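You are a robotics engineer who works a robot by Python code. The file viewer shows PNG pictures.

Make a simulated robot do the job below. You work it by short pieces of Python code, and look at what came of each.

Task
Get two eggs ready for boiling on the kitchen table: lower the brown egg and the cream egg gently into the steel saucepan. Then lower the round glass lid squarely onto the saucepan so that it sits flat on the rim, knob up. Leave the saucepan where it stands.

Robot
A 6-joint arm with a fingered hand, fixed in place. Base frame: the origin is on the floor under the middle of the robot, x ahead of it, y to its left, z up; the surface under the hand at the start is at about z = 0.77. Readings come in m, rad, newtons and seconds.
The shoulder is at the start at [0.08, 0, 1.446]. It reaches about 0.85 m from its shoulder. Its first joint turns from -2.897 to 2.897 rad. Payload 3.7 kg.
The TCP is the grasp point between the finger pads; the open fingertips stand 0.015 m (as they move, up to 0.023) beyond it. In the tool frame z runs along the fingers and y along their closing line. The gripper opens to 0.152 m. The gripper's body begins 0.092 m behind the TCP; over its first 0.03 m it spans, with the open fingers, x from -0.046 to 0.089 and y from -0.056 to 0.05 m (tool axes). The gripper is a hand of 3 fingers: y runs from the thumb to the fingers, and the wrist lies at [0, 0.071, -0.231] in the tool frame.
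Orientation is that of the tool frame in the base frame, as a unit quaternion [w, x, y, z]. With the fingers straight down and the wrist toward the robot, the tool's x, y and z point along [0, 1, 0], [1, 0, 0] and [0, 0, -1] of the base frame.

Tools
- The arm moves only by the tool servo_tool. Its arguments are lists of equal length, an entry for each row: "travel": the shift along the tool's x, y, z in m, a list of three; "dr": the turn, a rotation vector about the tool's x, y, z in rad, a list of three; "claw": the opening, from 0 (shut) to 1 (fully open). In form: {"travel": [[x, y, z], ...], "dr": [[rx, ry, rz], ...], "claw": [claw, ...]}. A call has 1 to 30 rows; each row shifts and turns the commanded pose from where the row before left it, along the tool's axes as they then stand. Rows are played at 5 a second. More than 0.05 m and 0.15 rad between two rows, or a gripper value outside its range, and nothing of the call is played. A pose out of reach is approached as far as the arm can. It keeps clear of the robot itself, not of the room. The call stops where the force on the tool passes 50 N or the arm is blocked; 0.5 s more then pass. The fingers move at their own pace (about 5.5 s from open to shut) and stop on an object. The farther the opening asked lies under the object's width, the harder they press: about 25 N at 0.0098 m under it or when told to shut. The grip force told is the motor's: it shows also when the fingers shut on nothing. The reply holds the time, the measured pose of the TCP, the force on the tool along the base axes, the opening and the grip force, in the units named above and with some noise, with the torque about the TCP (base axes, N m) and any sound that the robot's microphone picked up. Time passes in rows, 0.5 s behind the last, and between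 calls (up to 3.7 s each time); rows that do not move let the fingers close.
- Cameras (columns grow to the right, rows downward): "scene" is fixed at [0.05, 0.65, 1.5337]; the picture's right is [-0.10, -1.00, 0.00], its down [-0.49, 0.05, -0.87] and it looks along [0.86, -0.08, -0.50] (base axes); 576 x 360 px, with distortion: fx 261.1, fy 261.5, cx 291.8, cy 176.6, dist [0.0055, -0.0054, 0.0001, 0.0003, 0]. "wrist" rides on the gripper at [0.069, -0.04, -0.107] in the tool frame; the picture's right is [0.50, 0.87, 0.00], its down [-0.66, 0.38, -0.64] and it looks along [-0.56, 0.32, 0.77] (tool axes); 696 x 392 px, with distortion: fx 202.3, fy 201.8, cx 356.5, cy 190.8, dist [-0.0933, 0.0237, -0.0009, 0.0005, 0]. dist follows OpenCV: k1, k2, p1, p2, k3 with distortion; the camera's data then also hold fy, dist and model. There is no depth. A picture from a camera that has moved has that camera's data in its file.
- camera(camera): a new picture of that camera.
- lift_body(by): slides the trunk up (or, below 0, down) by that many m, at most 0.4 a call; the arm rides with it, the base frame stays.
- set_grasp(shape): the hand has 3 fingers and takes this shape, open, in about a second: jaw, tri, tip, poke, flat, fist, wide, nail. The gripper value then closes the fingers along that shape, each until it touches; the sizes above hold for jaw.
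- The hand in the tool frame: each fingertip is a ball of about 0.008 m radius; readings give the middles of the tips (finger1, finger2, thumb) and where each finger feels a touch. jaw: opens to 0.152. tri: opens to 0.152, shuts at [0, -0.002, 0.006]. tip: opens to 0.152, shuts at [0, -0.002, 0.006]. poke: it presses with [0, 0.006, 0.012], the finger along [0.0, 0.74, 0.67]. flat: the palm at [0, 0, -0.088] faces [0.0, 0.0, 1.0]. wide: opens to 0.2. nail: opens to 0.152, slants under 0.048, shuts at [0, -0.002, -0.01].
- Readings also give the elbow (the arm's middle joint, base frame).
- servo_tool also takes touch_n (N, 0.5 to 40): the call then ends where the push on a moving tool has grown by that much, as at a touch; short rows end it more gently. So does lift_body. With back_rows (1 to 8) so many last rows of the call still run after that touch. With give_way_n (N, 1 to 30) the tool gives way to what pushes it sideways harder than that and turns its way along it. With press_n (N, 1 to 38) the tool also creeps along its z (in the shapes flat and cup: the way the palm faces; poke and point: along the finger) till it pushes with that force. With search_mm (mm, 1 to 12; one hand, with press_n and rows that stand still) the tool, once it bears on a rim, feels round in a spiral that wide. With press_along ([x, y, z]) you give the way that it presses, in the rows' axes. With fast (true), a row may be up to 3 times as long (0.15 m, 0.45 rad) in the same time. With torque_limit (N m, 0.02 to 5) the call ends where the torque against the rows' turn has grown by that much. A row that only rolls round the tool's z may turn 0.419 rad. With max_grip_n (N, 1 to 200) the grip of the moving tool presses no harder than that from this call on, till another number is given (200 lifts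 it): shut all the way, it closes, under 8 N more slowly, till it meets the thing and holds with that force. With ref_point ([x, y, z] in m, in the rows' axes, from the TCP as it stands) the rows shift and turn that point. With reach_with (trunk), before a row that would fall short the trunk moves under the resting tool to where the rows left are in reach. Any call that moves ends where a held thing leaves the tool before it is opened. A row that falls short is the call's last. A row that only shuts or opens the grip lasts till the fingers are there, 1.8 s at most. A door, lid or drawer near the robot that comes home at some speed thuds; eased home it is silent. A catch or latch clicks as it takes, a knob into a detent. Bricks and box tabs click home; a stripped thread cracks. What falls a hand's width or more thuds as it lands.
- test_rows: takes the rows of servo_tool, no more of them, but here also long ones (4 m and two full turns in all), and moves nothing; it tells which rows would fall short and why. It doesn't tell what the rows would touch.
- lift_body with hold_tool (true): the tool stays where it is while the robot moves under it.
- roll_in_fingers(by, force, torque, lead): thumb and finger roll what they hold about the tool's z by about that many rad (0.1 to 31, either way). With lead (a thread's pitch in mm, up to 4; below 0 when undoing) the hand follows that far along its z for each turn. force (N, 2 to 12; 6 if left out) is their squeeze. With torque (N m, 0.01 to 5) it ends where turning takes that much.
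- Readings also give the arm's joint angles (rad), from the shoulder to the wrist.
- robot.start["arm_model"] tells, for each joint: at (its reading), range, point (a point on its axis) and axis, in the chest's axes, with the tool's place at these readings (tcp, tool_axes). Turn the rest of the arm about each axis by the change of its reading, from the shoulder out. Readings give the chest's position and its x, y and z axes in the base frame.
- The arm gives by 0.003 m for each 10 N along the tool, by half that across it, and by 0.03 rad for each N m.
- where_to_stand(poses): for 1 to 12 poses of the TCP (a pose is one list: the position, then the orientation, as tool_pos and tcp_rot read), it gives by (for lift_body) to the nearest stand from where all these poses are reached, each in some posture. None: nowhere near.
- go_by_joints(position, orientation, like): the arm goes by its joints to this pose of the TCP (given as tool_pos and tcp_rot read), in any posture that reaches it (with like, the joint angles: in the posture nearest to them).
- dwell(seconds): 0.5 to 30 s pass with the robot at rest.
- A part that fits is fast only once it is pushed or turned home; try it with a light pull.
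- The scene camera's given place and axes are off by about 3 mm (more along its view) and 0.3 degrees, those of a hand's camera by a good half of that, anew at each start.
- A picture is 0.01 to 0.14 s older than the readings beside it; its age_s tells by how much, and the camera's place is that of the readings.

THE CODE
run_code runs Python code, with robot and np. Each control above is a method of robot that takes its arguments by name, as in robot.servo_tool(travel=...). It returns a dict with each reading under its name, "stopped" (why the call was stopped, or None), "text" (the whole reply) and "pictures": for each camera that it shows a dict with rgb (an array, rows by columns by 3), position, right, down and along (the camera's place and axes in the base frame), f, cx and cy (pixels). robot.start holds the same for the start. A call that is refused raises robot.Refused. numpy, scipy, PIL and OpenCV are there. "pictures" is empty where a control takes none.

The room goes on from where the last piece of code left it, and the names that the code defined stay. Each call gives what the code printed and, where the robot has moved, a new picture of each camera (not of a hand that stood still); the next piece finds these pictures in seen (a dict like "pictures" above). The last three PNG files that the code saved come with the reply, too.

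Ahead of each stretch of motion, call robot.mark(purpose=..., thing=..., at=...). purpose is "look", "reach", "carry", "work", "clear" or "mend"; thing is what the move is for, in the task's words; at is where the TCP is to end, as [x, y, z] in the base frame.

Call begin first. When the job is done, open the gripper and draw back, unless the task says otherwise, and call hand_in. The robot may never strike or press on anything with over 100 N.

Request:
begin()

```text
The code runs in /workdir/runs/start0.
clock: 0.0
tool_pos: [0.5388, -0.0121, 0.9225]
tcp_rot: [0.0, 0.707, 0.708, 0.0]
wrist_force: [1.1, 0.2, -0.8]
ft_torque: [0.02, -0.01, 0.0]
grip_width: 0.152
grip_force: 0.0
shape: jaw
fingertips: [[0.0727, 0.042, 0.0056], [-0.0725, 0.042, 0.0058], [-0.0006, -0.084, 0.0068]]
joint angles: [0.023, 0.876, 0.0, 0.435, -0.016, -2.011, -0.024]
elbow: [0.3611, -0.0068, 1.253]
trunk travel left (down, up): [-0.806, 0.034]
chest position: [-0.0005, 0.0002, 1.444]
chest axes: [[1.0, 0.0, 0.0], [0.0, 1.0, 0.0], [0.0, 0.0, 1.0]]
at 0 s; pictures: scene, wrist
```

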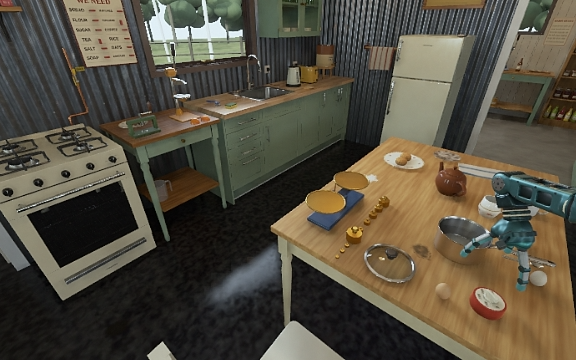

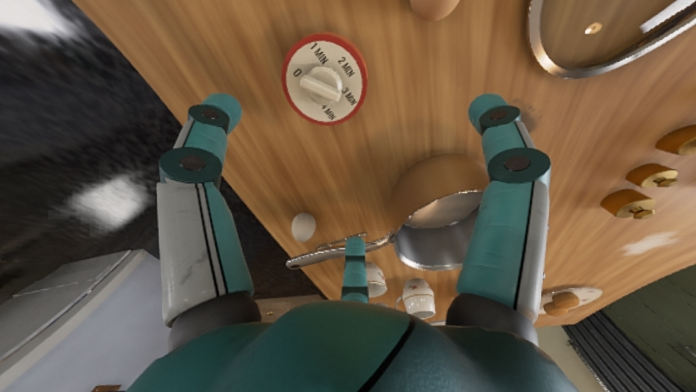

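```python
import cv2, json
from PIL import Image
s=robot.start
print({k:v for k,v in s.items() if k not in('pictures',)})
for c,p in s['pictures'].items():
    print(c,{k:v for k,v in p.items() if k!='rgb'})
def up(p,box,sc,name):
    im=Image.fromarray(p['rgb']).crop(box); im=im.resize((im.width*sc,im.height*sc),Image.BICUBIC); im.save(name)
up(s['pictures']['scene'],(346,190,576,340),6,'a.png')
up(s['pictures']['wrist'],(0,0,696,392),2,'b.png')
```

```text
{'stopped': None, 'text': 'clock: 0.0\ntool_pos: [0.5388, -0.0121, 0.9225]\ntcp_rot: [0.0, 0.707, 0.708, 0.0]\nwrist_force: [1.1, 0.2, -0.8]\nft_torque: [0.02, -0.01, 0.0]\ngrip_width: 0.152\ngrip_force: 0.0\nshape: jaw\nfingertips: [[0.0727, 0.042, 0.0056], [-0.0725, 0.042, 0.0058], [-0.0006, -0.084, 0.0068]]\njoint angles: [0.023, 0.876, 0.0, 0.435, -0.016, -2.011, -0.024]\nelbow: [0.3611, -0.0068, 1.253]\ntrunk travel left (down, up): [-0.806, 0.034]\nchest position: [-0.0005, 0.0002, 1.444]\nchest axes: [[1.0, 0.0, 0.0], [0.0, 1.0, 0.0], [0.0, 0.0, 1.0]]', 'clock': 0.0, 'tool_pos': [0.5388, -0.0121, 0.9225], 'tcp_rot': [0.0, 0.707, 0.708, 0.0], 'wrist_force': [1.1, 0.2, -0.8], 'ft_torque': [0.02, -0.01, 0.0], 'grip_width': 0.152, 'grip_force': 0.0, 'shape': 'jaw', 'fingertips': [[0.0727, 0.042, 0.0056], [-0.0725, 0.042, 0.0058], [-0.0006, -0.084, 0.0068]], 'joint angles': [0.023, 0.876, 0.0, 0.435, -0.016, -2.011, -0.024], 'elbow': [0.3611, -0.0068, 1.253], 'trunk travel left (down, up)': [-0.806, 0.034], 'chest position': [-0.0005, 0.0002, 1.444], 'chest axes': [[1.0, 0.0, 0.0], [0.0, 1.0, 0.0], [0.0, 0.0, 1.0]], 'arm_model': {'at': [0.02286, 0.87685, 0.0, 0.43511, -0.01606, -2.0101, -0.02426], 'range': [[-2.86234, 2.86234], [-1.15192, 2.16421], [0.0, 0.0], [0.03491, 2.56563], [-2.86234, 2.86234], [-2.00713, 0.95993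], [-3.00197, 3.00197]], 'point': [[0.0799, 0.0, 0.0983], [0.0799, 0.0, 0.0001], [0.1586, -0.0018, -0.0654], [0.3647, -0.0065, -0.1912], [0.4366, -0.0081, -0.2466], [0.6086, -0.012, -0.2921], [0.5636, -0.012, -0.3457]], 'axis': [[0.0, 0.0, -1.0], [-0.0228, -0.9997, 0.0], [0.0, 0.0, 0.0], [-0.0228, -0.9997, 0.0], [0.9665, -0.022, -0.2558], [-0.0187, -0.9997, 0.0156], [-0.6427, 0.0, -0.7661]], 'slides': [False, False, False, False, False, False, False], 'tcp': [0.5379, -0.012, -0.5227], 'tool_axes': [[0.0, 1.0, 0.0001], [1.0, 0.0, 0.0001], [0.0001, 0.0001, -1.0]]}}
scene {'position': array([0.05  , 0.65  , 1.5337]), 'right': array([-0.0961, -0.9954,  0.    ]), 'down': array([-0.4935,  0.0477, -0.8684]), 'along': array([ 0.8644, -0.0835, -0.4958]), 'f': 261.1, 'cx': 291.8, 'cy': 176.6, 'fy': 261.5, 'dist': array([ 0.0055, -0.0054,  0.0001,  0.0003,  0.    ]), 'model': 'radial', 'age_s': 0.055}
wrist {'position': array([0.4986, 0.0574, 1.0304]), 'right': array([8.655e-01, 5.008e-01, 5.000e-04]), 'down': array([ 0.3834, -0.6631,  0.6429]), 'along': array([ 0.3223, -0.5563, -0.7659]), 'f': 202.3, 'cx': 356.5, 'cy': 190.8, 'fy': 201.8, 'dist': array([-0.0933,  0.0237, -0.0009,  0.0005,  0.    ]), 'model': 'radial', 'age_s': 0.035}
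at 0 s; pictures: a.png, b.png
```

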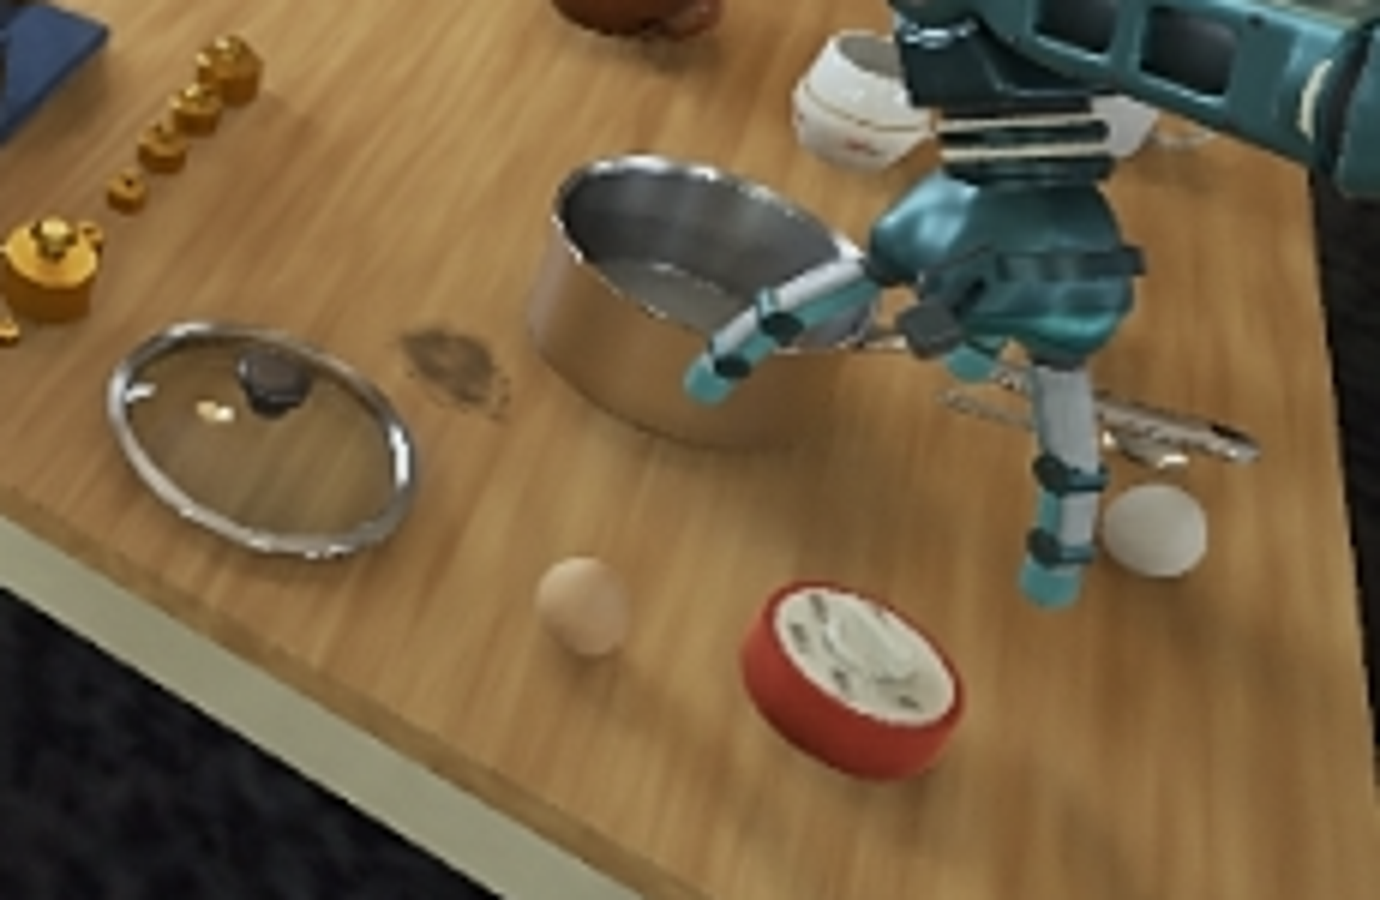

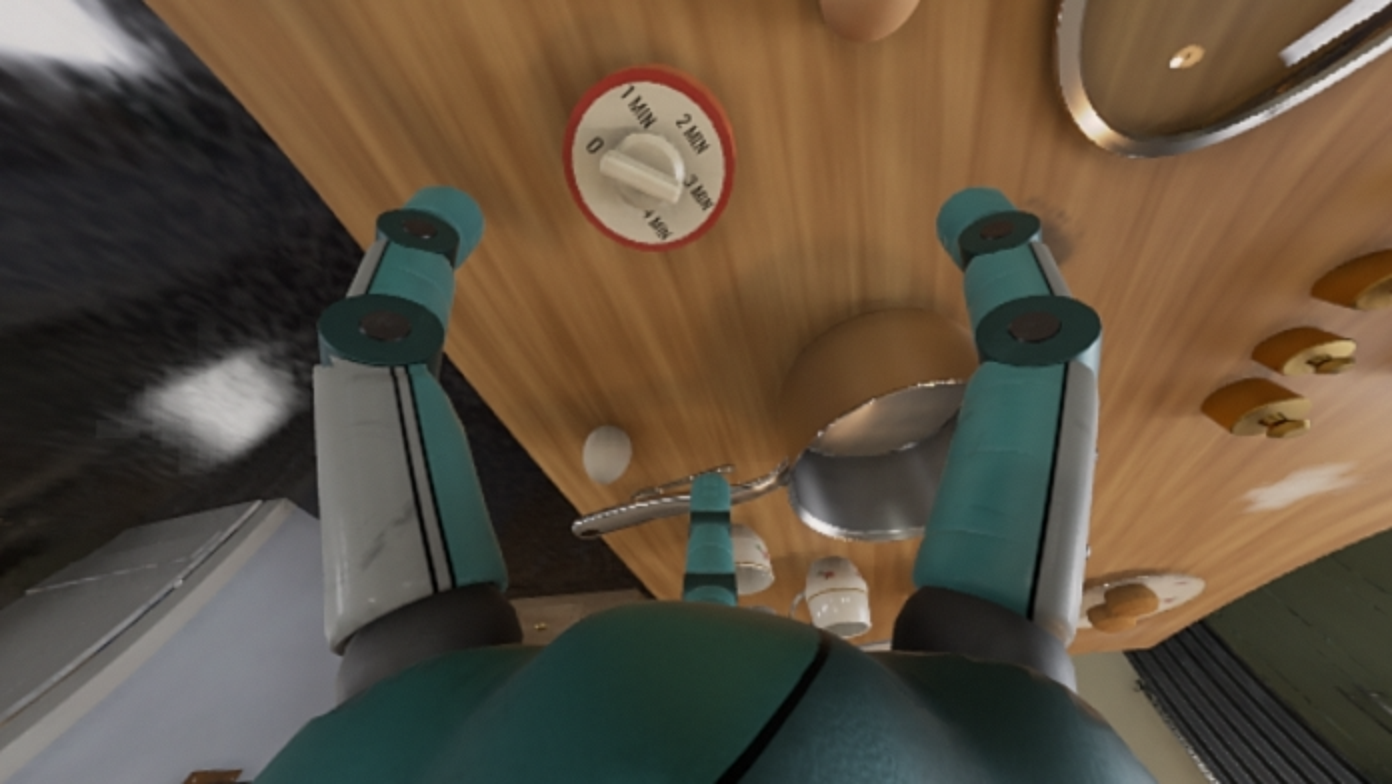

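```python
from scipy.spatial.transform import Rotation as Rot, Slerp
from scipy.optimize import least_squares
def Kd(p): return np.array([[p['f'],0,p['cx']],[0,p.get('fy',p['f']),p['cy']],[0,0,1.]]), np.array(p['dist'],float)
def Rc(p): return np.array([p['right'],p['down'],p['along']],float)
def ray(p,uv):
    K,d=Kd(p)
    uv=np.array(uv,float).reshape(-1,1,2)
    n=cv2.undistortPointsIter(uv,K,d,None,None,(cv2.TERM_CRITERIA_COUNT|cv2.TERM_CRITERIA_EPS,100,1e-9)).reshape(-1,2)
    v=np.c_[n,np.ones(len(n))]@Rc(p)
    return v/np.linalg.norm(v,axis=1)[:,None]
def proj(p,X):
    K,d=Kd(p); X=np.array(X,float).reshape(-1,3)
    c=(X-p['position'])@Rc(p).T
    return cv2.projectPoints(c,np.zeros(3),np.zeros(3),K,d)[0].reshape(-1,2)
def onz(p,uv,z):
    r=ray(p,uv); return p['position']+r*((z-p['position'][2])/r[:,2])[:,None]
def tri(obs):
    A=np.zeros((3,3));b=np.zeros(3)
    for p,uv in obs:
        r=ray(p,uv)[0];M=np.eye(3)-np.outer(r,r);A+=M;b+=M@p['position']
    X=np.linalg.solve(A,b)
    return X,[np.round(proj(p,X)[0]-uv,1) for p,uv in obs]
def avg(cam,n=8):
    ps=[robot.camera(camera=cam)['pictures'][cam] for i in range(n)]
    p=dict(ps[-1]); p['rgb']=np.mean([q['rgb'].astype(float) for q in ps],0).round().astype(np.uint8)
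    for k in('position','right','down','along'): p[k]=np.mean([q[k] for q in ps],0)
    return p
r=robot.camera(camera='scene'); print(r['text'])
S0=avg('scene');W0=avg('wrist')
print(robot.camera(camera='scene')['text'])
def sa(x,y): return np.array([346+(x+.5)/6-.5,190+(y+.5)/6-.5])
def wb(x,y): return np.array([(x+.5)/2-.5,(y+.5)/2-.5])
print('cream',tri([(S0,sa(1155,531)),(W0,wb(607,454))]))
print('timer',tri([(S0,sa(864,655)),(W0,wb(648,161))]))
print('brown',onz(S0,sa(584,606),0.792), onz(W0,wb(868,0),0.792))
print('lid',onz(S0,sa(263,440),0.775))
up(S0,(420,200,570,300),9,'a.png')
up(S0,(350,230,470,310),11,'b.png')
up(W0,(270,140,510,300),6,'c.png')
```

```text
taken
taken
cream (array([ 0.55274018, -0.21491058,  0.81365141]), [array([-0.4,  0.3]), array([-0.3,  1. ])])
timer (array([0.49186171, 0.0091161 , 0.82471125]), [array([0.1, 0. ]), array([ 0.3, -0.1])])
brown [[0.55450208 0.1086179  0.792     ]] [[0.54665917 0.11251751 0.792     ]]
lid [[0.69598144 0.22375591 0.775     ]]
at 0 s; pictures: a.png, b.png, c.png
```

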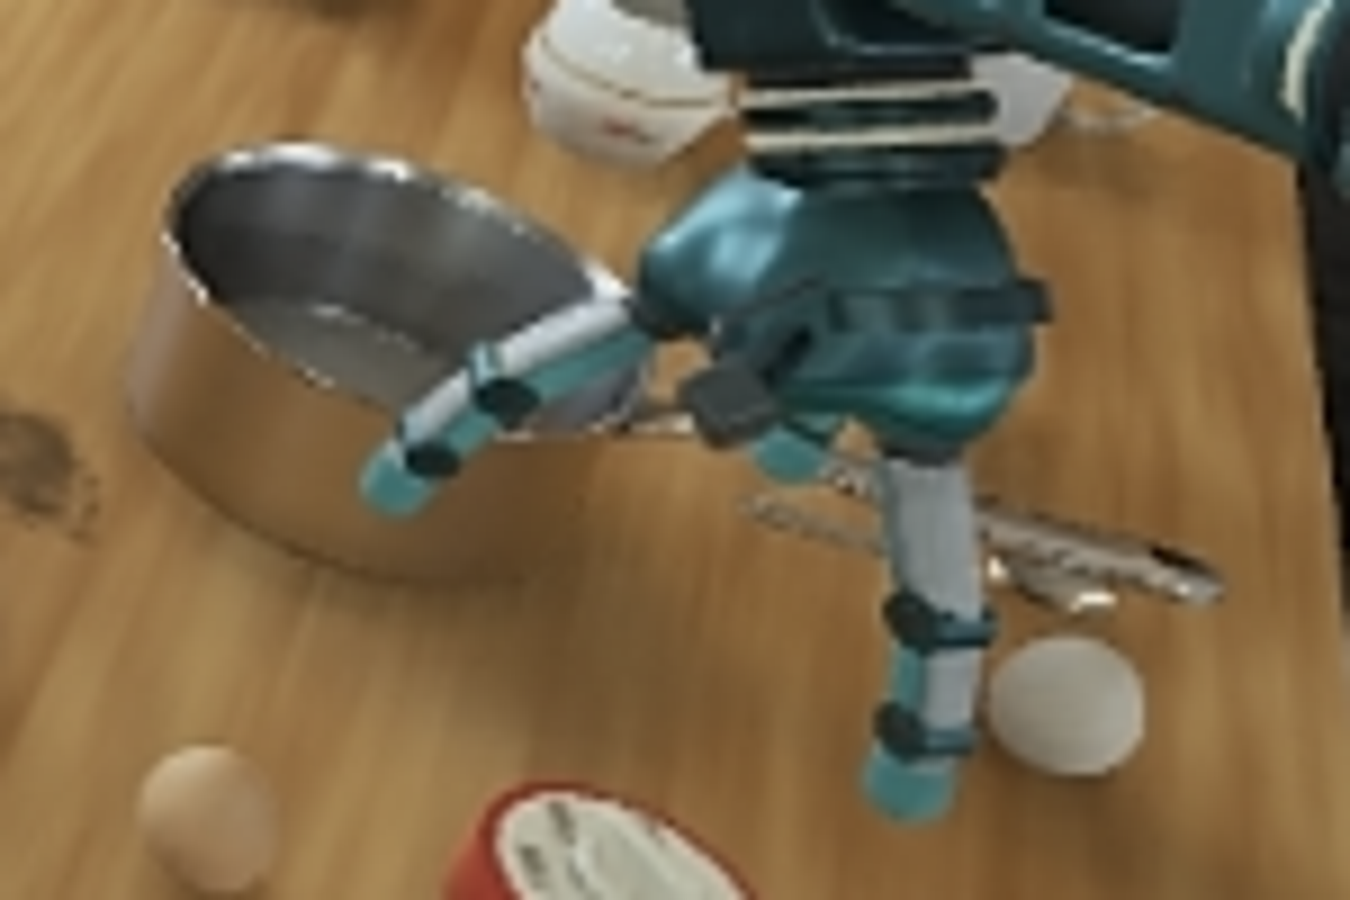

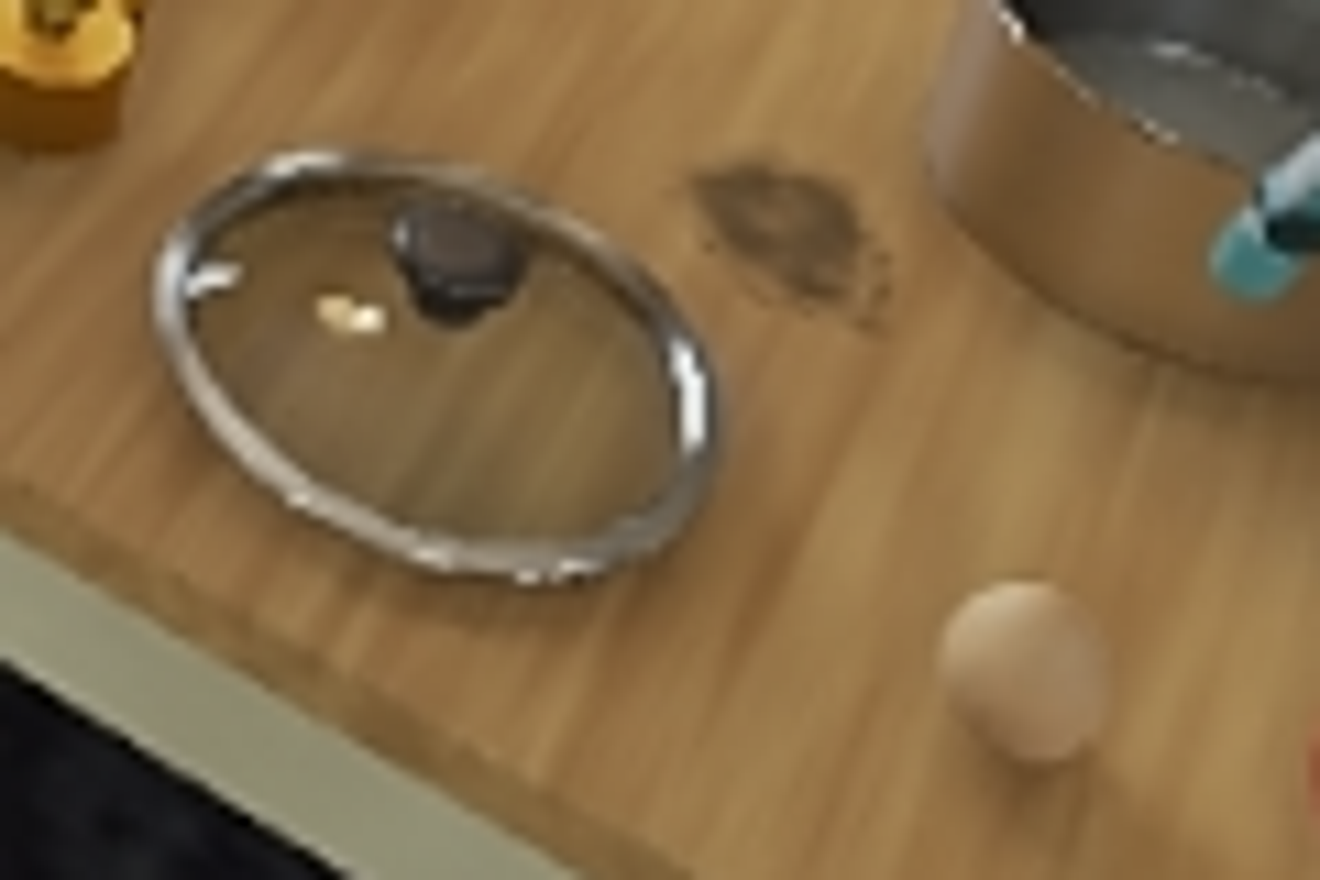

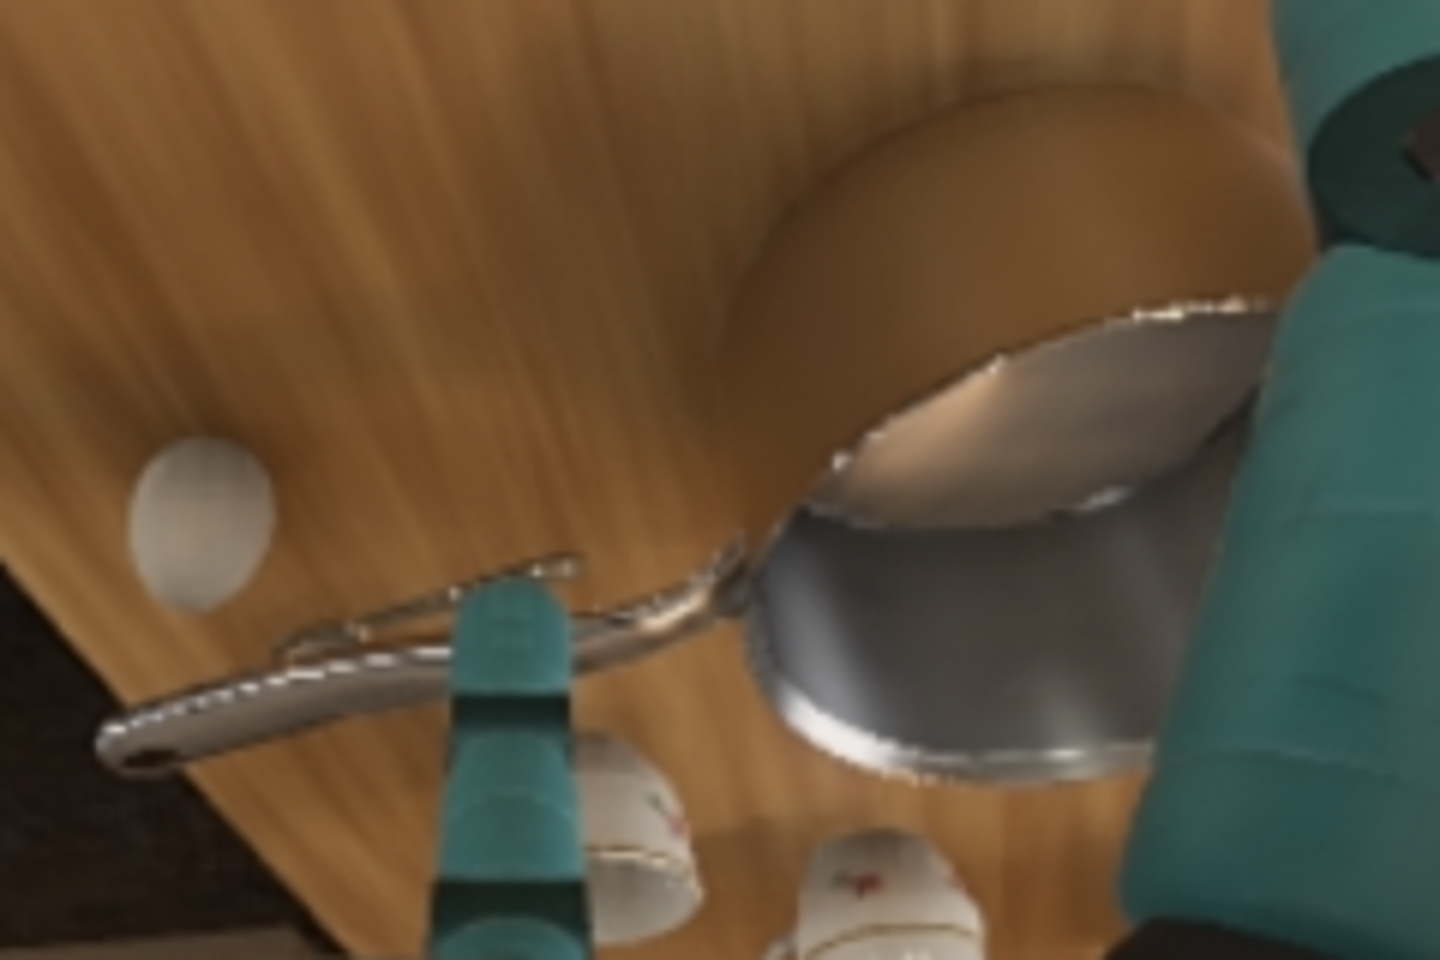

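```python
def cv(box,sc,pts): 
    pts=np.array(pts,float).reshape(-1,2); return np.array(box[:2])+(pts+.5)/sc-.5
def circ(c,r,n=720):
    t=np.linspace(0,2*np.pi,n); return np.c_[c[0]+r*np.cos(t),c[1]+r*np.sin(t),np.full(n,c[2])]
def dcurve(P,uv):
    out=[]
    A=P[:-1];B=P[1:];D=B-A;L=(D**2).sum(1)+1e-12
    for u in uv:
        t=np.clip(((u-A)*D).sum(1)/L,0,1);Q=A+t[:,None]*D;d=np.linalg.norm(Q-u,axis=1);i=d.argmin()
        out.append(d[i]*np.sign(D[i,0]*(u-Q[i])[1]-D[i,1]*(u-Q[i])[0]))
    return np.array(out)
def fitc(obs,x0):
    f=lambda x:np.concatenate([dcurve(proj(p,circ(x[:3],x[3])),uv) for p,uv in obs])
    r=least_squares(f,x0,x_scale=0.001); return r.x.round(4),r.fun.round(1)
rimS=cv((420,200),9,[(168,228),(200,290),(255,342),(318,380),(510,434),(570,430),(625,410),(643,360),(600,272),(540,228),(470,192),(395,163),(300,148),(230,156),(185,185)])
rimW=cv((270,140),6,[(1240,303),(1160,314),(1075,334),(998,362),(915,408),(840,462),(790,520),(750,600),(765,690),(820,745),(900,775),(1000,780),(1100,772)])
print('rim',fitc([(S0,rimS),(W0,rimW)],[.7,-.05,.86,.08]))
baseS=cv((420,200),9,[(132,410),(165,462),(225,512),(300,552),(380,577),(450,583),(520,572)])
baseW=cv((270,140),6,[(1285,165),(1200,108),(1100,85),(1000,92),(900,128),(820,180),(760,255)])
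print('base',fitc([(S0,baseS),(W0,baseW)],[.7,-.05,.77,.08]))
lidS=cv((350,230),11,[(153,290),(175,220),(240,168),(320,148),(420,158),(520,190),(620,252),(690,330),(722,420),(705,505),(650,555),(560,583),(460,578),(360,548),(270,490),(195,405)])
lidW=cv((0,0),2,[(1060,10),(1056,60),(1068,115),(1100,148),(1140,158),(1200,147),(1270,119),(1340,80),(1385,50)])
print('lid',fitc([(S0,lidS),(W0,lidW)],[.69,.22,.78,.085]))
print('handle tip',tri([(S0,cv((420,200),9,[(1215,588)])[0]),(W0,cv((270,140),6,[(102,745)])[0])]))
print('vent',tri([(S0,cv((350,230),11,[(350,316)])[0]),(W0,wb(1186,57))]))
print('table edge',onz(S0,[sa(0,485),sa(600,850),sa(1310,165),sa(1375,780)],0.77))
print('table edge',onz(W0,[wb(147,0),wb(360,245),wb(640,590)],0.77))
```

```text
rim (array([ 0.7376, -0.07  ,  0.8618,  0.0897]), array([-0.5, -1.4, -1.5, -1.6, -1.9, -2.2, -2.1, -1.4,  0.6,  0.7,  0.8,
        1.2,  1.3,  1.1,  0.2,  0.1,  0.2,  0.5,  0.8,  0.5,  0.7,  0.3,
        0.5,  0.2,  0.4,  0.1, -1. , -1.2]))
base (array([ 0.7242, -0.0625,  0.785 ,  0.0789]), array([ 1.5,  0.5, -0.3, -0.8, -1.2, -1.7, -1.6, -0.1, -1. , -0.2,  0.6,
        0.9,  1.1,  0.3]))
lid (array([0.6916, 0.2276, 0.7807, 0.0899]), array([ 0.9,  1.9,  2.3,  2.3,  1.7,  1.4,  1. ,  0.6, -0.2, -0.8, -1.1,
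       -1. , -0.9, -0.7, -0.9, -0.8,  0.9,  0.5,  0.6, -0.3, -0.8, -1.4,
       -0.3, -0. , -0.8]))
handle tip (array([ 0.54692146, -0.23469093,  0.87669684]), [array([-0.4,  1. ]), array([0.2, 2.5])])
vent (array([0.76282343, 0.21590129, 0.71766224]), [array([0.4, 1.6]), array([5.4, 1.9])])
table edge [[ 0.68190664  0.39336762  0.77      ]
 [ 0.44121366  0.16500592  0.77      ]
 [ 0.88378257 -0.69901855  0.77      ]
 [ 0.43459164 -0.24483734  0.77      ]]
table edge [[ 0.24998478 -0.06029954  0.77      ]
 [ 0.33423772 -0.1470396   0.77      ]
 [ 0.72144825 -0.55635764  0.77      ]]
at 0 s; pictures: none, as the robot has not moved
```

```python
AM=robot.start['arm_model']
Q0=np.array(AM['at']);PT=np.array(AM['point']);AX=np.array(AM['axis']);RG=np.array(AM['range'])
def fk(q,cz):
    R=np.eye(3);t=np.zeros(3);pts=[]
    for i in range(7):
        pts.append(R@PT[i]+t)
        if i==2: continue
        Ri=Rot.from_rotvec(AX[i]/np.linalg.norm(AX[i])*(q[i]-Q0[i])).as_matrix()
        t=R@(PT[i]-Ri@PT[i])+t;R=R@Ri
    o=np.array([0,0,cz])
    return R@np.array(AM['tcp'])+t+o,R@np.array(AM['tool_axes']).T,np.array(pts)+o
RD=np.array([[0,1,0],[1,0,0],[0,0,-1.]]).T
def Ry(deg): return Rot.from_euler('z',deg,degrees=True).as_matrix()@RD
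def quat(R):
    x,y,z,w=Rot.from_matrix(R).as_quat(); return [float(w),float(x),float(y),float(z)]
def Rq(q): return Rot.from_quat([q[1],q[2],q[3],q[0]]).as_matrix()
IDX=[0,1,3,4,5,6]
def ik(p,R,cz,seed):
    def f(x):
        q=np.zeros(7);q[IDX]=x;pp,RR,_=fk(q,cz)
        return np.r_[pp-p,0.2*Rot.from_matrix(RR@R.T).as_rotvec()]
    x0=np.clip(np.array(seed)[IDX],RG[IDX,0]+1e-4,RG[IDX,1]-1e-4)
    r=least_squares(f,x0,bounds=(RG[IDX,0],RG[IDX,1]),max_nfev=60)
    q=np.zeros(7);q[IDX]=r.x
    return q,np.linalg.norm(r.fun)
q=Q0.copy();q[3]=0.035;_,_,P=fk(q,1.444);print('max',np.linalg.norm(P[5]-P[1]))
for yaw in (-170,-150,-130,-110,110,130,150,170):
    print(yaw,[robot.where_to_stand(poses=[list(p)+quat(Ry(yaw)) for p in ps])['text'][:70] for ps in ([[.55,.11,.795],[.55,.11,.9]],[[.73,-.065,.795],[.73,-.065,.94]],[[.57,-.24,.795]],[[.69,.227,.81],[.69,.227,.93]])])
T0=np.array(s['tool_pos']);R0=Rq(s['tcp_rot'])
tips=T0+np.array(s['fingertips'])@R0.T
print(proj(S0,tips),cv((420,200),9,[(396,483),(790,447),(910,782)]))
print(proj(W0,tips))
```

```text
max 0.6041410516100238
-170 ['by: None', 'by: None', 'by: -0.4', 'by: None']
-150 ['by: -0.2', 'by: None', 'by: -0.4', 'by: None']
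-130 ['by: -0.2', 'by: None', 'by: -0.4', 'by: None']
-110 ['by: -0.2', 'by: None', 'by: -0.3', 'by: None']
110 ['by: -0.1', 'by: None', 'by: -0.4', 'by: None']
130 ['by: -0.2', 'by: None', 'by: -0.4', 'by: None']
150 ['by: -0.2', 'by: None', 'by: None', 'by: None']
170 ['by: -0.2', 'by: None', 'by: -0.4', 'by: None']
[[464.02121353 255.68963494]
 [507.15928131 252.3169655 ]
 [519.88780471 288.91249866]] [[463.55555556 253.22222222]
 [507.33333333 249.22222222]
 [520.66666667 286.44444444]]
[[482.37534492 115.26039427]
 [356.6035549  245.48122196]
 [231.3746427  115.61368511]]
at 0 s; pictures: scene, wrist
```

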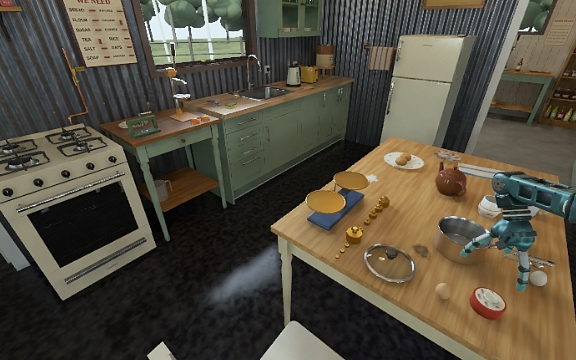

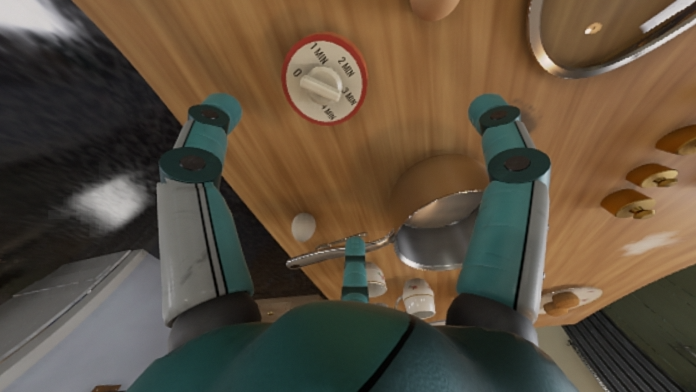

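```python
def adj(p,x):
    q=dict(p);Rm=Rc(p); U,_,V=np.linalg.svd(Rm);Rm=U@V
    R2=Rot.from_rotvec(x[:3]).as_matrix()@Rm
    q['right'],q['down'],q['along']=R2; q['position']=p['position']+x[3:6]@Rm; return q
timS=cv((346,190),6,[(773,612),(790,590),(830,587),(880,606),(925,643),(953,690),(945,717),(910,727),(860,712),(810,677),(782,642)])
timW=cv((0,0),2,[(571,160),(585,112),(615,88),(650,81),(690,98),(718,135),(725,175),(710,215),(680,240),(650,244),(612,231),(583,200)])
tipobs=np.array([[463.0,254.0],[507.0,250.1],[520.5,287.5]])
def F(x):
    S=adj(S0,x[:6]);W=adj(W0,x[6:12]);px,py,rz,rr,tz,br,lx,ly,lz,lr,tx,ty,tzz,tr=x[12:26];e=x[26:29]
    o=[x[:3]/0.005,x[3:6]/0.003,x[6:9]/0.003,x[9:12]/0.002]
    for p,a,b,c,d in((S,rimS,baseS,lidS,timS),(W,rimW,baseW,lidW,timW)):
        o+=[dcurve(proj(p,circ([px,py,rz],rr)),a)/.6,dcurve(proj(p,circ([px,py,tz],br)),b)/.8,dcurve(proj(p,circ([lx,ly,lz],lr)),c)/.8,dcurve(proj(p,circ([tx,ty,tzz],tr)),d)/.6]
    o+=[(proj(S,e)[0]-cv((420,200),9,[(1066,706)])[0])/.3,(proj(W,e)[0]-cv((270,140),6,[(202,523)])[0])/.3,(proj(S,tips)-tipobs).ravel()/.6]
    return np.concatenate(o)
x0=np.r_[np.zeros(12),.73,-.065,.86,.088,.775,.08,.69,.227,.78,.09,.49,.01,.82,.04,.56,-.23,.795]
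r=least_squares(F,x0,x_scale=.001);X=r.x
np.set_printoptions(suppress=True,precision=4,linewidth=160)
sd=np.sqrt(np.diag(np.linalg.inv(r.jac.T@r.jac)))
print(X[:12]);print(X[12:]);print(sd[12:]);print(np.abs(r.fun).max(),r.fun.std())
CS=X[:6];CW=X[6:12]
def Rt(p,yaw,tilt):
    az=np.arctan2(p[1],p[0]-.08); return Rot.from_euler('z',az).as_matrix()@Rot.from_euler('y',-tilt,degrees=True).as_matrix()@Ry(yaw)
for yaw in (-165,-150,-120,-90,0,90,120,150,165):
    print(yaw,[(t,robot.where_to_stand(poses=[list(p)+quat(Rt(p,yaw,t)) for p in [[.73,-.065,.80],[.73,-.065,.91]]])['text']) for t in (0,5,10,15,20,30,40)])
```

```text
[ 0.003  -0.0021 -0.0028 -0.0002  0.0013  0.002  -0.0006 -0.0023  0.0003  0.0017  0.0005 -0.0003]
[ 0.7329 -0.0664  0.8655  0.0869  0.7776  0.0823  0.6906  0.2295  0.7828  0.0908  0.4952  0.0026  0.8119  0.0382  0.5589 -0.2328  0.7964]
[0.0028 0.0025 0.0026 0.0008 0.0032 0.0016 0.0023 0.0015 0.0025 0.0007 0.0013 0.0017 0.0022 0.0003 0.0021 0.0044 0.0037]
1.42658714683983 0.5006306288507003
-165 [(0, 'by: None'), (5, 'by: -0.4'), (10, 'by: -0.4'), (15, 'by: -0.4'), (20, 'by: -0.4'), (30, 'by: -0.4'), (40, 'by: -0.4')]
-150 [(0, 'by: None'), (5, 'by: None'), (10, 'by: -0.4'), (15, 'by: -0.4'), (20, 'by: -0.4'), (30, 'by: -0.4'), (40, 'by: -0.4')]
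-120 [(0, 'by: None'), (5, 'by: None'), (10, 'by: None'), (15, 'by: -0.4'), (20, 'by: -0.4'), (30, 'by: -0.4'), (40, 'by: -0.4')]
-90 [(0, 'by: None'), (5, 'by: None'), (10, 'by: None'), (15, 'by: None'), (20, 'by: None'), (30, 'by: -0.4'), (40, 'by: -0.4')]
0 [(0, 'by: None'), (5, 'by: None'), (10, 'by: None'), (15, 'by: None'), (20, 'by: None'), (30, 'by: None'), (40, 'by: None')]
90 [(0, 'by: None'), (5, 'by: None'), (10, 'by: None'), (15, 'by: None'), (20, 'by: None'), (30, 'by: -0.4'), (40, 'by: -0.4')]
120 [(0, 'by: None'), (5, 'by: None'), (10, 'by: None'), (15, 'by: -0.4'), (20, 'by: -0.4'), (30, 'by: -0.4'), (40, 'by: -0.4')]
150 [(0, 'by: None'), (5, 'by: None'), (10, 'by: -0.4'), (15, 'by: -0.4'), (20, 'by: -0.4'), (30, 'by: -0.4'), (40, 'by: -0.4')]
165 [(0, 'by: None'), (5, 'by: -0.4'), (10, 'by: -0.4'), (15, 'by: -0.4'), (20, 'by: -0.4'), (30, 'by: -0.4'), (40, 'by: -0.4')]
at 0 s; pictures: scene, wrist
```

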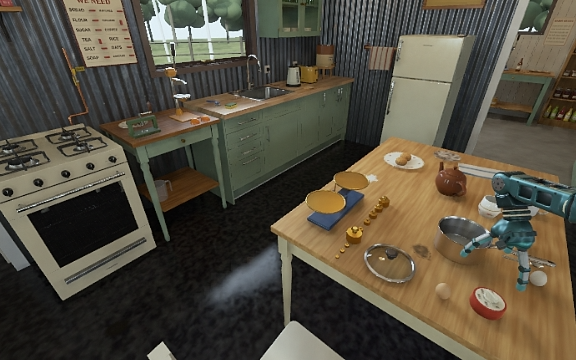

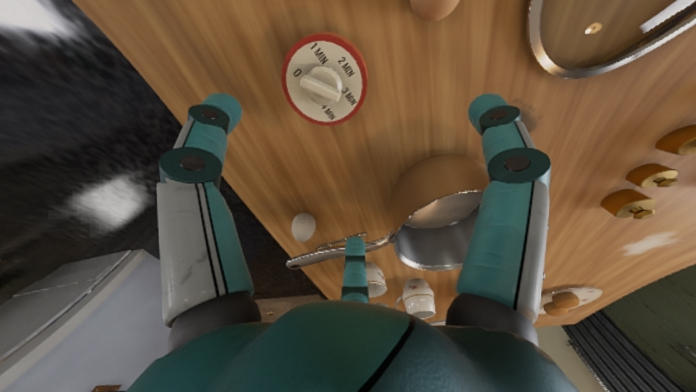

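```python
S=adj(S0,CS);W=adj(W0,CW)
def egg_res(p,uv,c,a,b,th):
    # signed miss distance (m) of the rays against a lying spheroid
    Rz=Rot.from_euler('z',th).as_matrix();M=np.diag([1/a,1/b,1/b])@Rz.T
    o=M@(p['position']-c);d=ray(p,uv)@M.T;d/=np.linalg.norm(d,axis=1)[:,None]
    return (np.linalg.norm(np.cross(d,o),axis=1)-1)*b
brS=cv((350,230),11,[(939,660),(955,615),(990,588),(1030,581),(1075,598),(1103,640),(1110,690),(1090,740),(1045,763),(995,748),(957,710)])
brW=cv((0,0),2,[(820,3),(828,25),(845,38),(868,41),(893,32),(910,17),(918,2)])
crS=cv((420,200),9,[(989,700),(1003,662),(1035,641),(1075,636),(1115,653),(1140,690),(1141,730),(1118,763),(1075,776),(1030,765),(998,737)])
crW=cv((270,140),6,[(128,520),(140,475),(170,443),(207,433),(245,446),(271,480),(274,525),(256,573),(225,603),(192,613),(155,595),(134,560)])
for nm,a_,b_,c0 in(('brown',brS,brW,[.55,.11,.795]),('cream',crS,crW,[.56,-.233,.795])):
    for th in(0,1,2):
        r=least_squares(lambda x:np.r_[egg_res(S,a_,x[:3],*x[3:]),egg_res(W,b_,x[:3],*x[3:]),(x[2]-.774-x[4])*.2,(x[3]/x[4]-1.3)*.003]*1000,c0+[.028,.022,th])
        print(nm,r.x[:5],np.degrees(r.x[5])%180,r.fun.std())
for cz in(1.05,1.10,1.15,1.2):
  for yaw in(-160,-145):
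    for t in(0,8):
      for p in([.733,-.066,.80],[.733,-.066,.93],[.69,.23,.81],[.55,.11,.795],[.56,-.233,.795]):
        sg=np.sign(yaw)
        best=min((ik(np.array(p),Rt(p,yaw,t),cz,[0,1.2,0,.8,a,-1,b]) for a in(-.3,.3) for b in(-2.6,2.6)),key=lambda z:z[1])
        print(cz,yaw,t,p,best[0].round(2),round(best[1],4),fk(best[0],cz)[2][3].round(3))
```

```text
[ 0.419 -0.048  1.07 ]
1.05 -160 0 [0.69, 0.23, 0.81] [-0.32  1.22  0.    0.77  0.25 -1.34  2.78] 0.0 [0.396 0.104 0.966]
1.05 -160 0 [0.55, 0.11, 0.795] [-0.17  0.73  0.    1.88  0.28 -1.94  2.92] 0.0 [0.329 0.043 0.819]
1.05 -160 0 [0.56, -0.233, 0.795] [ 0.5   0.83  0.    1.63  0.26 -1.79  2.89] 0.0 [ 0.321 -0.133  0.845]
1.05 -160 8 [0.733, -0.066, 0.8] [ 0.14  1.07  0.    1.04  0.26 -1.31  2.77] 0.0 [ 0.393 -0.045  0.916]
1.05 -160 8 [0.733, -0.066, 0.93] [ 0.14  1.33  0.    0.97  0.25 -1.5   2.82] 0.0 [ 0.416 -0.049  1.002]
1.05 -160 8 [0.69, 0.23, 0.81] [-0.32  1.07  0.    1.08  0.26 -1.35  2.78] 0.0 [0.38  0.098 0.916]
1.05 -160 8 [0.55, 0.11, 0.795] [-0.17  0.65  0.    2.01  0.28 -1.85  2.9 ] 0.0 [0.31  0.039 0.799]
1.05 -160 8 [0.56, -0.233, 0.795] [ 0.51  0.74  0.    1.78  0.26 -1.72  2.87] 0.0 [ 0.304 -0.124  0.822]
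1.05 -145 0 [0.733, -0.066, 0.8] [ 0.17  1.3   0.    0.54  0.43 -1.29  2.46] 0.0 [ 0.414 -0.057  0.994]
1.05 -145 0 [0.733, -0.066, 0.93] [ 0.17  1.65  0.    0.24  0.43 -1.32  2.48] 0.0018 [ 0.413 -0.057  1.112]
1.05 -145 0 [0.69, 0.23, 0.81] [-0.29  1.28  0.    0.63  0.43 -1.35  2.49] 0.0 [0.403 0.097 0.986]
1.05 -145 0 [0.55, 0.11, 0.795] [-0.13  0.75  0.    1.83  0.47 -1.97  2.76] 0.0 [0.335 0.035 0.823]
1.05 -145 0 [0.56, -0.233, 0.795] [ 0.54  0.85  0.    1.58  0.44 -1.83  2.69] 0.0 [ 0.32  -0.143  0.851]
1.05 -145 8 [0.733, -0.066, 0.8] [ 0.17  1.11  0.    0.95  0.44 -1.36  2.49] 0.0 [ 0.396 -0.055  0.929]
1.05 -145 8 [0.733, -0.066, 0.93] [ 0.17  1.37  0.    0.87  0.43 -1.53  2.57] 0.0 [ 0.416 -0.059  1.016]
1.05 -145 8 [0.69, 0.23, 0.81] [-0.29  1.1   0.    1.    0.43 -1.4   2.51] 0.0 [0.387 0.091 0.928]
1.05 -145 8 [0.55, 0.11, 0.795] [-0.13  0.67  0.    1.97  0.47 -1.89  2.73] 0.0 [0.316 0.03  0.803]
1.05 -145 8 [0.56, -0.233, 0.795] [ 0.54  0.76  0.    1.74  0.45 -1.76  2.67] 0.0 [ 0.303 -0.135  0.827]
1.1 -160 0 [0.733, -0.066, 0.8] [ 0.14  1.17  0.    0.65  0.27 -1.17  2.73] 0.0 [ 0.405 -0.046  1.   ]
1.1 -160 0 [0.733, -0.066, 0.93] [ 0.14  1.39  0.    0.66  0.25 -1.39  2.79] 0.0 [ 0.418 -0.048  1.072]
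1.1 -160 0 [0.69, 0.23, 0.81] [-0.32  1.15  0.    0.73  0.26 -1.23  2.75] 0.0 [0.39  0.102 0.994]
1.1 -160 0 [0.55, 0.11, 0.795] [-0.17  0.62  0.    1.85  0.27 -1.81  2.89] 0.0 [0.303 0.039 0.843]
1.1 -160 0 [0.56, -0.233, 0.795] [ 0.5   0.73  0.    1.6   0.26 -1.67  2.85] 0.0 [ 0.303 -0.123  0.87 ]
1.1 -160 8 [0.733, -0.066, 0.8] [ 0.14  1.    0.    0.99  0.27 -1.2   2.74] 0.0 [ 0.383 -0.044  0.945]
1.1 -160 8 [0.733, -0.066, 0.93] [ 0.14  1.22  0.    1.03  0.26 -1.45  2.81] 0.0 [ 0.409 -0.048  1.014]
1.1 -160 8 [0.69, 0.23, 0.81] [-0.32  0.99  0.    1.04  0.27 -1.25  2.75] 0.0 [0.37  0.095 0.943]
1.1 -160 8 [0.55, 0.11, 0.795] [-0.17  0.53  0.    1.98  0.27 -1.71  2.86] 0.0 [0.28  0.034 0.823]
1.1 -160 8 [0.56, -0.233, 0.795] [ 0.51  0.64  0.    1.75  0.26 -1.59  2.84] 0.0 [ 0.283 -0.113  0.847]
1.1 -145 0 [0.733, -0.066, 0.8] [ 0.17  1.26  0.    0.44  0.45 -1.17  2.4 ] 0.0 [ 0.411 -0.056  1.03 ]
1.1 -145 0 [0.733, -0.066, 0.93] [ 0.17  1.47  0.    0.47  0.42 -1.38  2.5 ] 0.0 [ 0.418 -0.058  1.099]
1.1 -145 0 [0.69, 0.23, 0.81] [-0.29  1.22  0.    0.58  0.44 -1.25  2.44] 0.0 [0.398 0.096 1.016]
1.1 -145 0 [0.55, 0.11, 0.795] [-0.13  0.64  0.    1.81  0.45 -1.85  2.69] 0.0 [0.31  0.031 0.847]
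1.1 -145 0 [0.56, -0.233, 0.795] [ 0.54  0.76  0.    1.55  0.43 -1.72  2.64] 0.0 [ 0.303 -0.133  0.876]
1.1 -145 8 [0.733, -0.066, 0.8] [ 0.17  1.04  0.    0.91  0.45 -1.26  2.44] 0.0 [ 0.387 -0.053  0.957]
1.1 -145 8 [0.733, -0.066, 0.93] [ 0.17  1.25  0.    0.94  0.43 -1.48  2.55] 0.0 [ 0.41  -0.057  1.027]
1.1 -145 8 [0.69, 0.23, 0.81] [-0.29  1.03  0.    0.96  0.44 -1.3   2.47] 0.0 [0.378 0.088 0.955]
1.1 -145 8 [0.55, 0.11, 0.795] [-0.13  0.55  0.    1.94  0.46 -1.76  2.66] 0.0 [0.287 0.026 0.828]
1.1 -145 8 [0.56, -0.233, 0.795] [ 0.54  0.66  0.    1.7   0.44 -1.65  2.61] 0.0 [ 0.284 -0.123  0.853]
1.15 -160 0 [0.733, -0.066, 0.8] [ 0.14  1.16  0.    0.49  0.29 -1.01  2.68] 0.0 [ 0.404 -0.046  1.046]
1.15 -160 0 [0.733, -0.066, 0.93] [ 0.14  1.28  0.    0.71  0.25 -1.34  2.78] 0.0 [ 0.414 -0.048  1.086]
1.15 -160 0 [0.69, 0.23, 0.81] [-0.32  1.12  0.    0.62  0.28 -1.09  2.71] 0.0 [0.386 0.101 1.032]
1.15 -160 0 [0.55, 0.11, 0.795] [-0.17  0.53  0.    1.8   0.26 -1.66  2.85] 0.0 [0.279 0.034 0.873]
1.15 -160 0 [0.56, -0.233, 0.795] [ 0.5   0.65  0.    1.54  0.25 -1.54  2.82] 0.0 [ 0.286 -0.114  0.9  ]
1.15 -160 8 [0.733, -0.066, 0.8] [ 0.14  0.95  0.    0.9   0.29 -1.07  2.7 ] 0.0 [ 0.375 -0.043  0.98 ]
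1.15 -160 8 [0.733, -0.066, 0.93] [ 0.14  1.12  0.    1.04  0.26 -1.37  2.79] 0.0 [ 0.399 -0.046  1.032]
1.15 -160 8 [0.69, 0.23, 0.81] [-0.32  0.94  0.    0.97  0.28 -1.12  2.71] 0.0 [0.361 0.092 0.976]
1.15 -160 8 [0.55, 0.11, 0.795] [-0.17  0.43  0.    1.92  0.27 -1.56  2.82] 0.0 [0.253 0.029 0.855]
1.15 -160 8 [0.56, -0.233, 0.795] [ 0.51  0.56  0.    1.69  0.26 -1.45  2.8 ] 0.0 [ 0.263 -0.102  0.879]
1.15 -145 0 [0.733, -0.066, 0.8] [ 0.17  1.27  0.    0.24  0.51 -0.98  2.29] 0.0031 [ 0.412 -0.056  1.082]
1.15 -145 0 [0.733, -0.066, 0.93] [ 0.17  1.35  0.    0.55  0.43 -1.34  2.48] 0.0 [ 0.416 -0.057  1.11 ]
1.15 -145 0 [0.69, 0.23, 0.81] [-0.29  1.22  0.    0.38  0.48 -1.08  2.35] 0.0 [0.399 0.096 1.066]
1.15 -145 0 [0.55, 0.11, 0.795] [-0.13  0.55  0.    1.75  0.44 -1.72  2.63] 0.0 [0.286 0.028 0.877]
1.15 -145 0 [0.56, -0.233, 0.795] [ 0.54  0.68  0.    1.49  0.43 -1.6   2.58] 0.0 [ 0.288 -0.124  0.907]
1.15 -145 8 [0.733, -0.066, 0.8] [ 0.17  1.    0.    0.81  0.47 -1.13  2.38] 0.0 [ 0.381 -0.052  0.994]
1.15 -145 8 [0.733, -0.066, 0.93] [ 0.17  1.16  0.    0.96  0.43 -1.41  2.52] 0.0 [ 0.402 -0.056  1.045]
1.15 -145 8 [0.69, 0.23, 0.81] [-0.29  0.98  0.    0.88  0.46 -1.18  2.4 ] 0.0 [0.371 0.086 0.989]
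1.15 -145 8 [0.55, 0.11, 0.795] [-0.13  0.46  0.    1.88  0.45 -1.62  2.59] 0.0 [0.261 0.023 0.859]
1.15 -145 8 [0.56, -0.233, 0.795] [ 0.54  0.58  0.    1.64  0.44 -1.52  2.55] 0.0 [ 0.266 -0.112  0.884]
1.2 -160 0 [0.733, -0.066, 0.8] [ 0.14  1.18  0.    0.24  0.35 -0.77  2.58] 0.005 [ 0.406 -0.046  1.104]
1.2 -160 0 [0.733, -0.066, 0.93] [ 0.14  1.2   0.    0.69  0.26 -1.25  2.75] 0.0 [ 0.408 -0.047  1.111]
1.2 -160 0 [0.69, 0.23, 0.81] [-0.32  1.2   0.    0.24  0.35 -0.81  2.59] 0.0002 [0.394 0.104 1.11 ]
1.2 -160 0 [0.55, 0.11, 0.795] [-0.17  0.45  0.    1.71  0.26 -1.51  2.81] 0.0 [0.258 0.031 0.908]
1.2 -160 0 [0.56, -0.233, 0.795] [ 0.5   0.59  0.    1.46  0.26 -1.4   2.78] 0.0 [ 0.272 -0.106  0.936]
1.2 -160 8 [0.733, -0.066, 0.8] [ 0.14  0.93  0.    0.75  0.32 -0.91  2.64] 0.0 [ 0.372 -0.042  1.025]
1.2 -160 8 [0.733, -0.066, 0.93] [ 0.14  1.04  0.    1.02  0.27 -1.27  2.76] 0.0 [ 0.388 -0.045  1.057]
1.2 -160 8 [0.69, 0.23, 0.81] [-0.32  0.91  0.    0.84  0.31 -0.97  2.66] 0.0 [0.356 0.091 1.018]
1.2 -160 8 [0.55, 0.11, 0.795] [-0.17  0.35  0.    1.83  0.27 -1.39  2.78] 0.0 [0.229 0.025 0.892]
1.2 -160 8 [0.56, -0.233, 0.795] [ 0.51  0.49  0.    1.6   0.27 -1.3   2.76] 0.0 [ 0.247 -0.093  0.915]
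1.2 -145 0 [0.733, -0.066, 0.8] [ 0.17  1.19  0.    0.24  0.54 -0.88  2.23] 0.0112 [ 0.405 -0.055  1.104]
1.2 -145 0 [0.733, -0.066, 0.93] [ 0.17  1.28  0.    0.52  0.44 -1.25  2.44] 0.0 [ 0.412 -0.057  1.136]
1.2 -145 0 [0.69, 0.23, 0.81] [-0.29  1.2   0.    0.24  0.53 -0.91  2.24] 0.0064 [0.397 0.096 1.11 ]
1.2 -145 0 [0.55, 0.11, 0.795] [-0.13  0.48  0.    1.67  0.43 -1.58  2.57] 0.0 [0.266 0.025 0.913]
1.2 -145 0 [0.56, -0.233, 0.795] [ 0.54  0.62  0.    1.4   0.43 -1.46  2.52] 0.0 [ 0.275 -0.116  0.943]
1.2 -145 8 [0.733, -0.066, 0.8] [ 0.17  1.    0.    0.62  0.53 -0.97  2.27] 0.0 [ 0.381 -0.052  1.044]
1.2 -145 8 [0.733, -0.066, 0.93] [ 0.17  1.08  0.    0.94  0.44 -1.32  2.48] 0.0 [ 0.392 -0.054  1.069]
1.2 -145 8 [0.69, 0.23, 0.81] [-0.29  0.96  0.    0.73  0.5  -1.03  2.32] 0.0 [0.368 0.085 1.034]
1.2 -145 8 [0.55, 0.11, 0.795] [-0.13  0.38  0.    1.79  0.45 -1.47  2.52] 0.0 [0.238 0.02  0.896]
1.2 -145 8 [0.56, -0.233, 0.795] [ 0.54  0.52  0.    1.55  0.45 -1.38  2.48] 0.0 [ 0.251 -0.103  0.921]
at 0 s; pictures: none, as the robot has not moved
```

```python
for nm,a_,b_,c0 in(('brown',brS,brW,[.55,.11,.795]),('cream',crS,crW,[.56,-.233,.795])):
    for th in(0,1,2):
        r=least_squares(lambda x:np.r_[egg_res(S,a_,x[:3],*x[3:]),egg_res(W,b_,x[:3],*x[3:]),(x[2]-.774-x[4])*.2,(x[3]/x[4]-1.3)*.003]*1000,c0+[.028,.022,th])
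        print(nm,r.x[:5],np.degrees(r.x[5])%180,r.fun.std())
print('handle tip',tri([(S,cv((420,200),9,[(1215,588)])[0]),(W,cv((270,140),6,[(102,745)])[0])]))
print('handle hole',tri([(S,cv((420,200),9,[(1180,560)])[0]),(W,cv((270,140),6,[(152,757)])[0])]))
print('spoon',onz(S,cv((420,200),9,[(742,505),(1112,602)]),.778),onz(W,cv((270,140),6,[(580,565),(280,648)]),.778))
print('knob',[onz(S,cv((350,230),11,[(460,243)]),z) for z in(.80,.81,.82,.83)])
up(S0,(436,150,576,300),7,'a.png')
```

```text
brown [0.5413 0.1197 0.8033 0.0254 0.0219] 133.48229624714122 0.8026857817966664
brown [0.5421 0.119  0.8022 0.0216 0.0241] 45.956254918309334 0.7311628040785684
brown [0.5413 0.1197 0.8033 0.0254 0.0219] 133.48249472167336 0.8026857789642377
cream [ 0.5585 -0.2314  0.7969  0.0209  0.0262] 30.049214100060446 0.6653522014264251
cream [ 0.5588 -0.2321  0.797   0.0322  0.0214] 114.1359238453147 0.8683672678959505
cream [ 0.5588 -0.2321  0.797   0.0322  0.0214] 114.13592181309969 0.8683672677976902
handle tip (array([ 0.55 , -0.246,  0.867]), [array([-0. ,  0.1]), array([0. , 0.3])])
handle hole (array([ 0.564 , -0.2474,  0.8656]), [array([-0. ,  0.1]), array([0. , 0.3])])
spoon [[ 0.678  -0.2108  0.778 ]
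 [ 0.6153 -0.3185  0.778 ]] [[ 0.6803 -0.2123  0.778 ]
 [ 0.6125 -0.308   0.778 ]]
knob [array([[0.7194, 0.2099, 0.8   ]]), array([[0.7103, 0.2159, 0.81  ]]), array([[0.7012, 0.2219, 0.82  ]]), array([[0.692, 0.228, 0.83 ]])]
at 0 s; pictures: a.png
```

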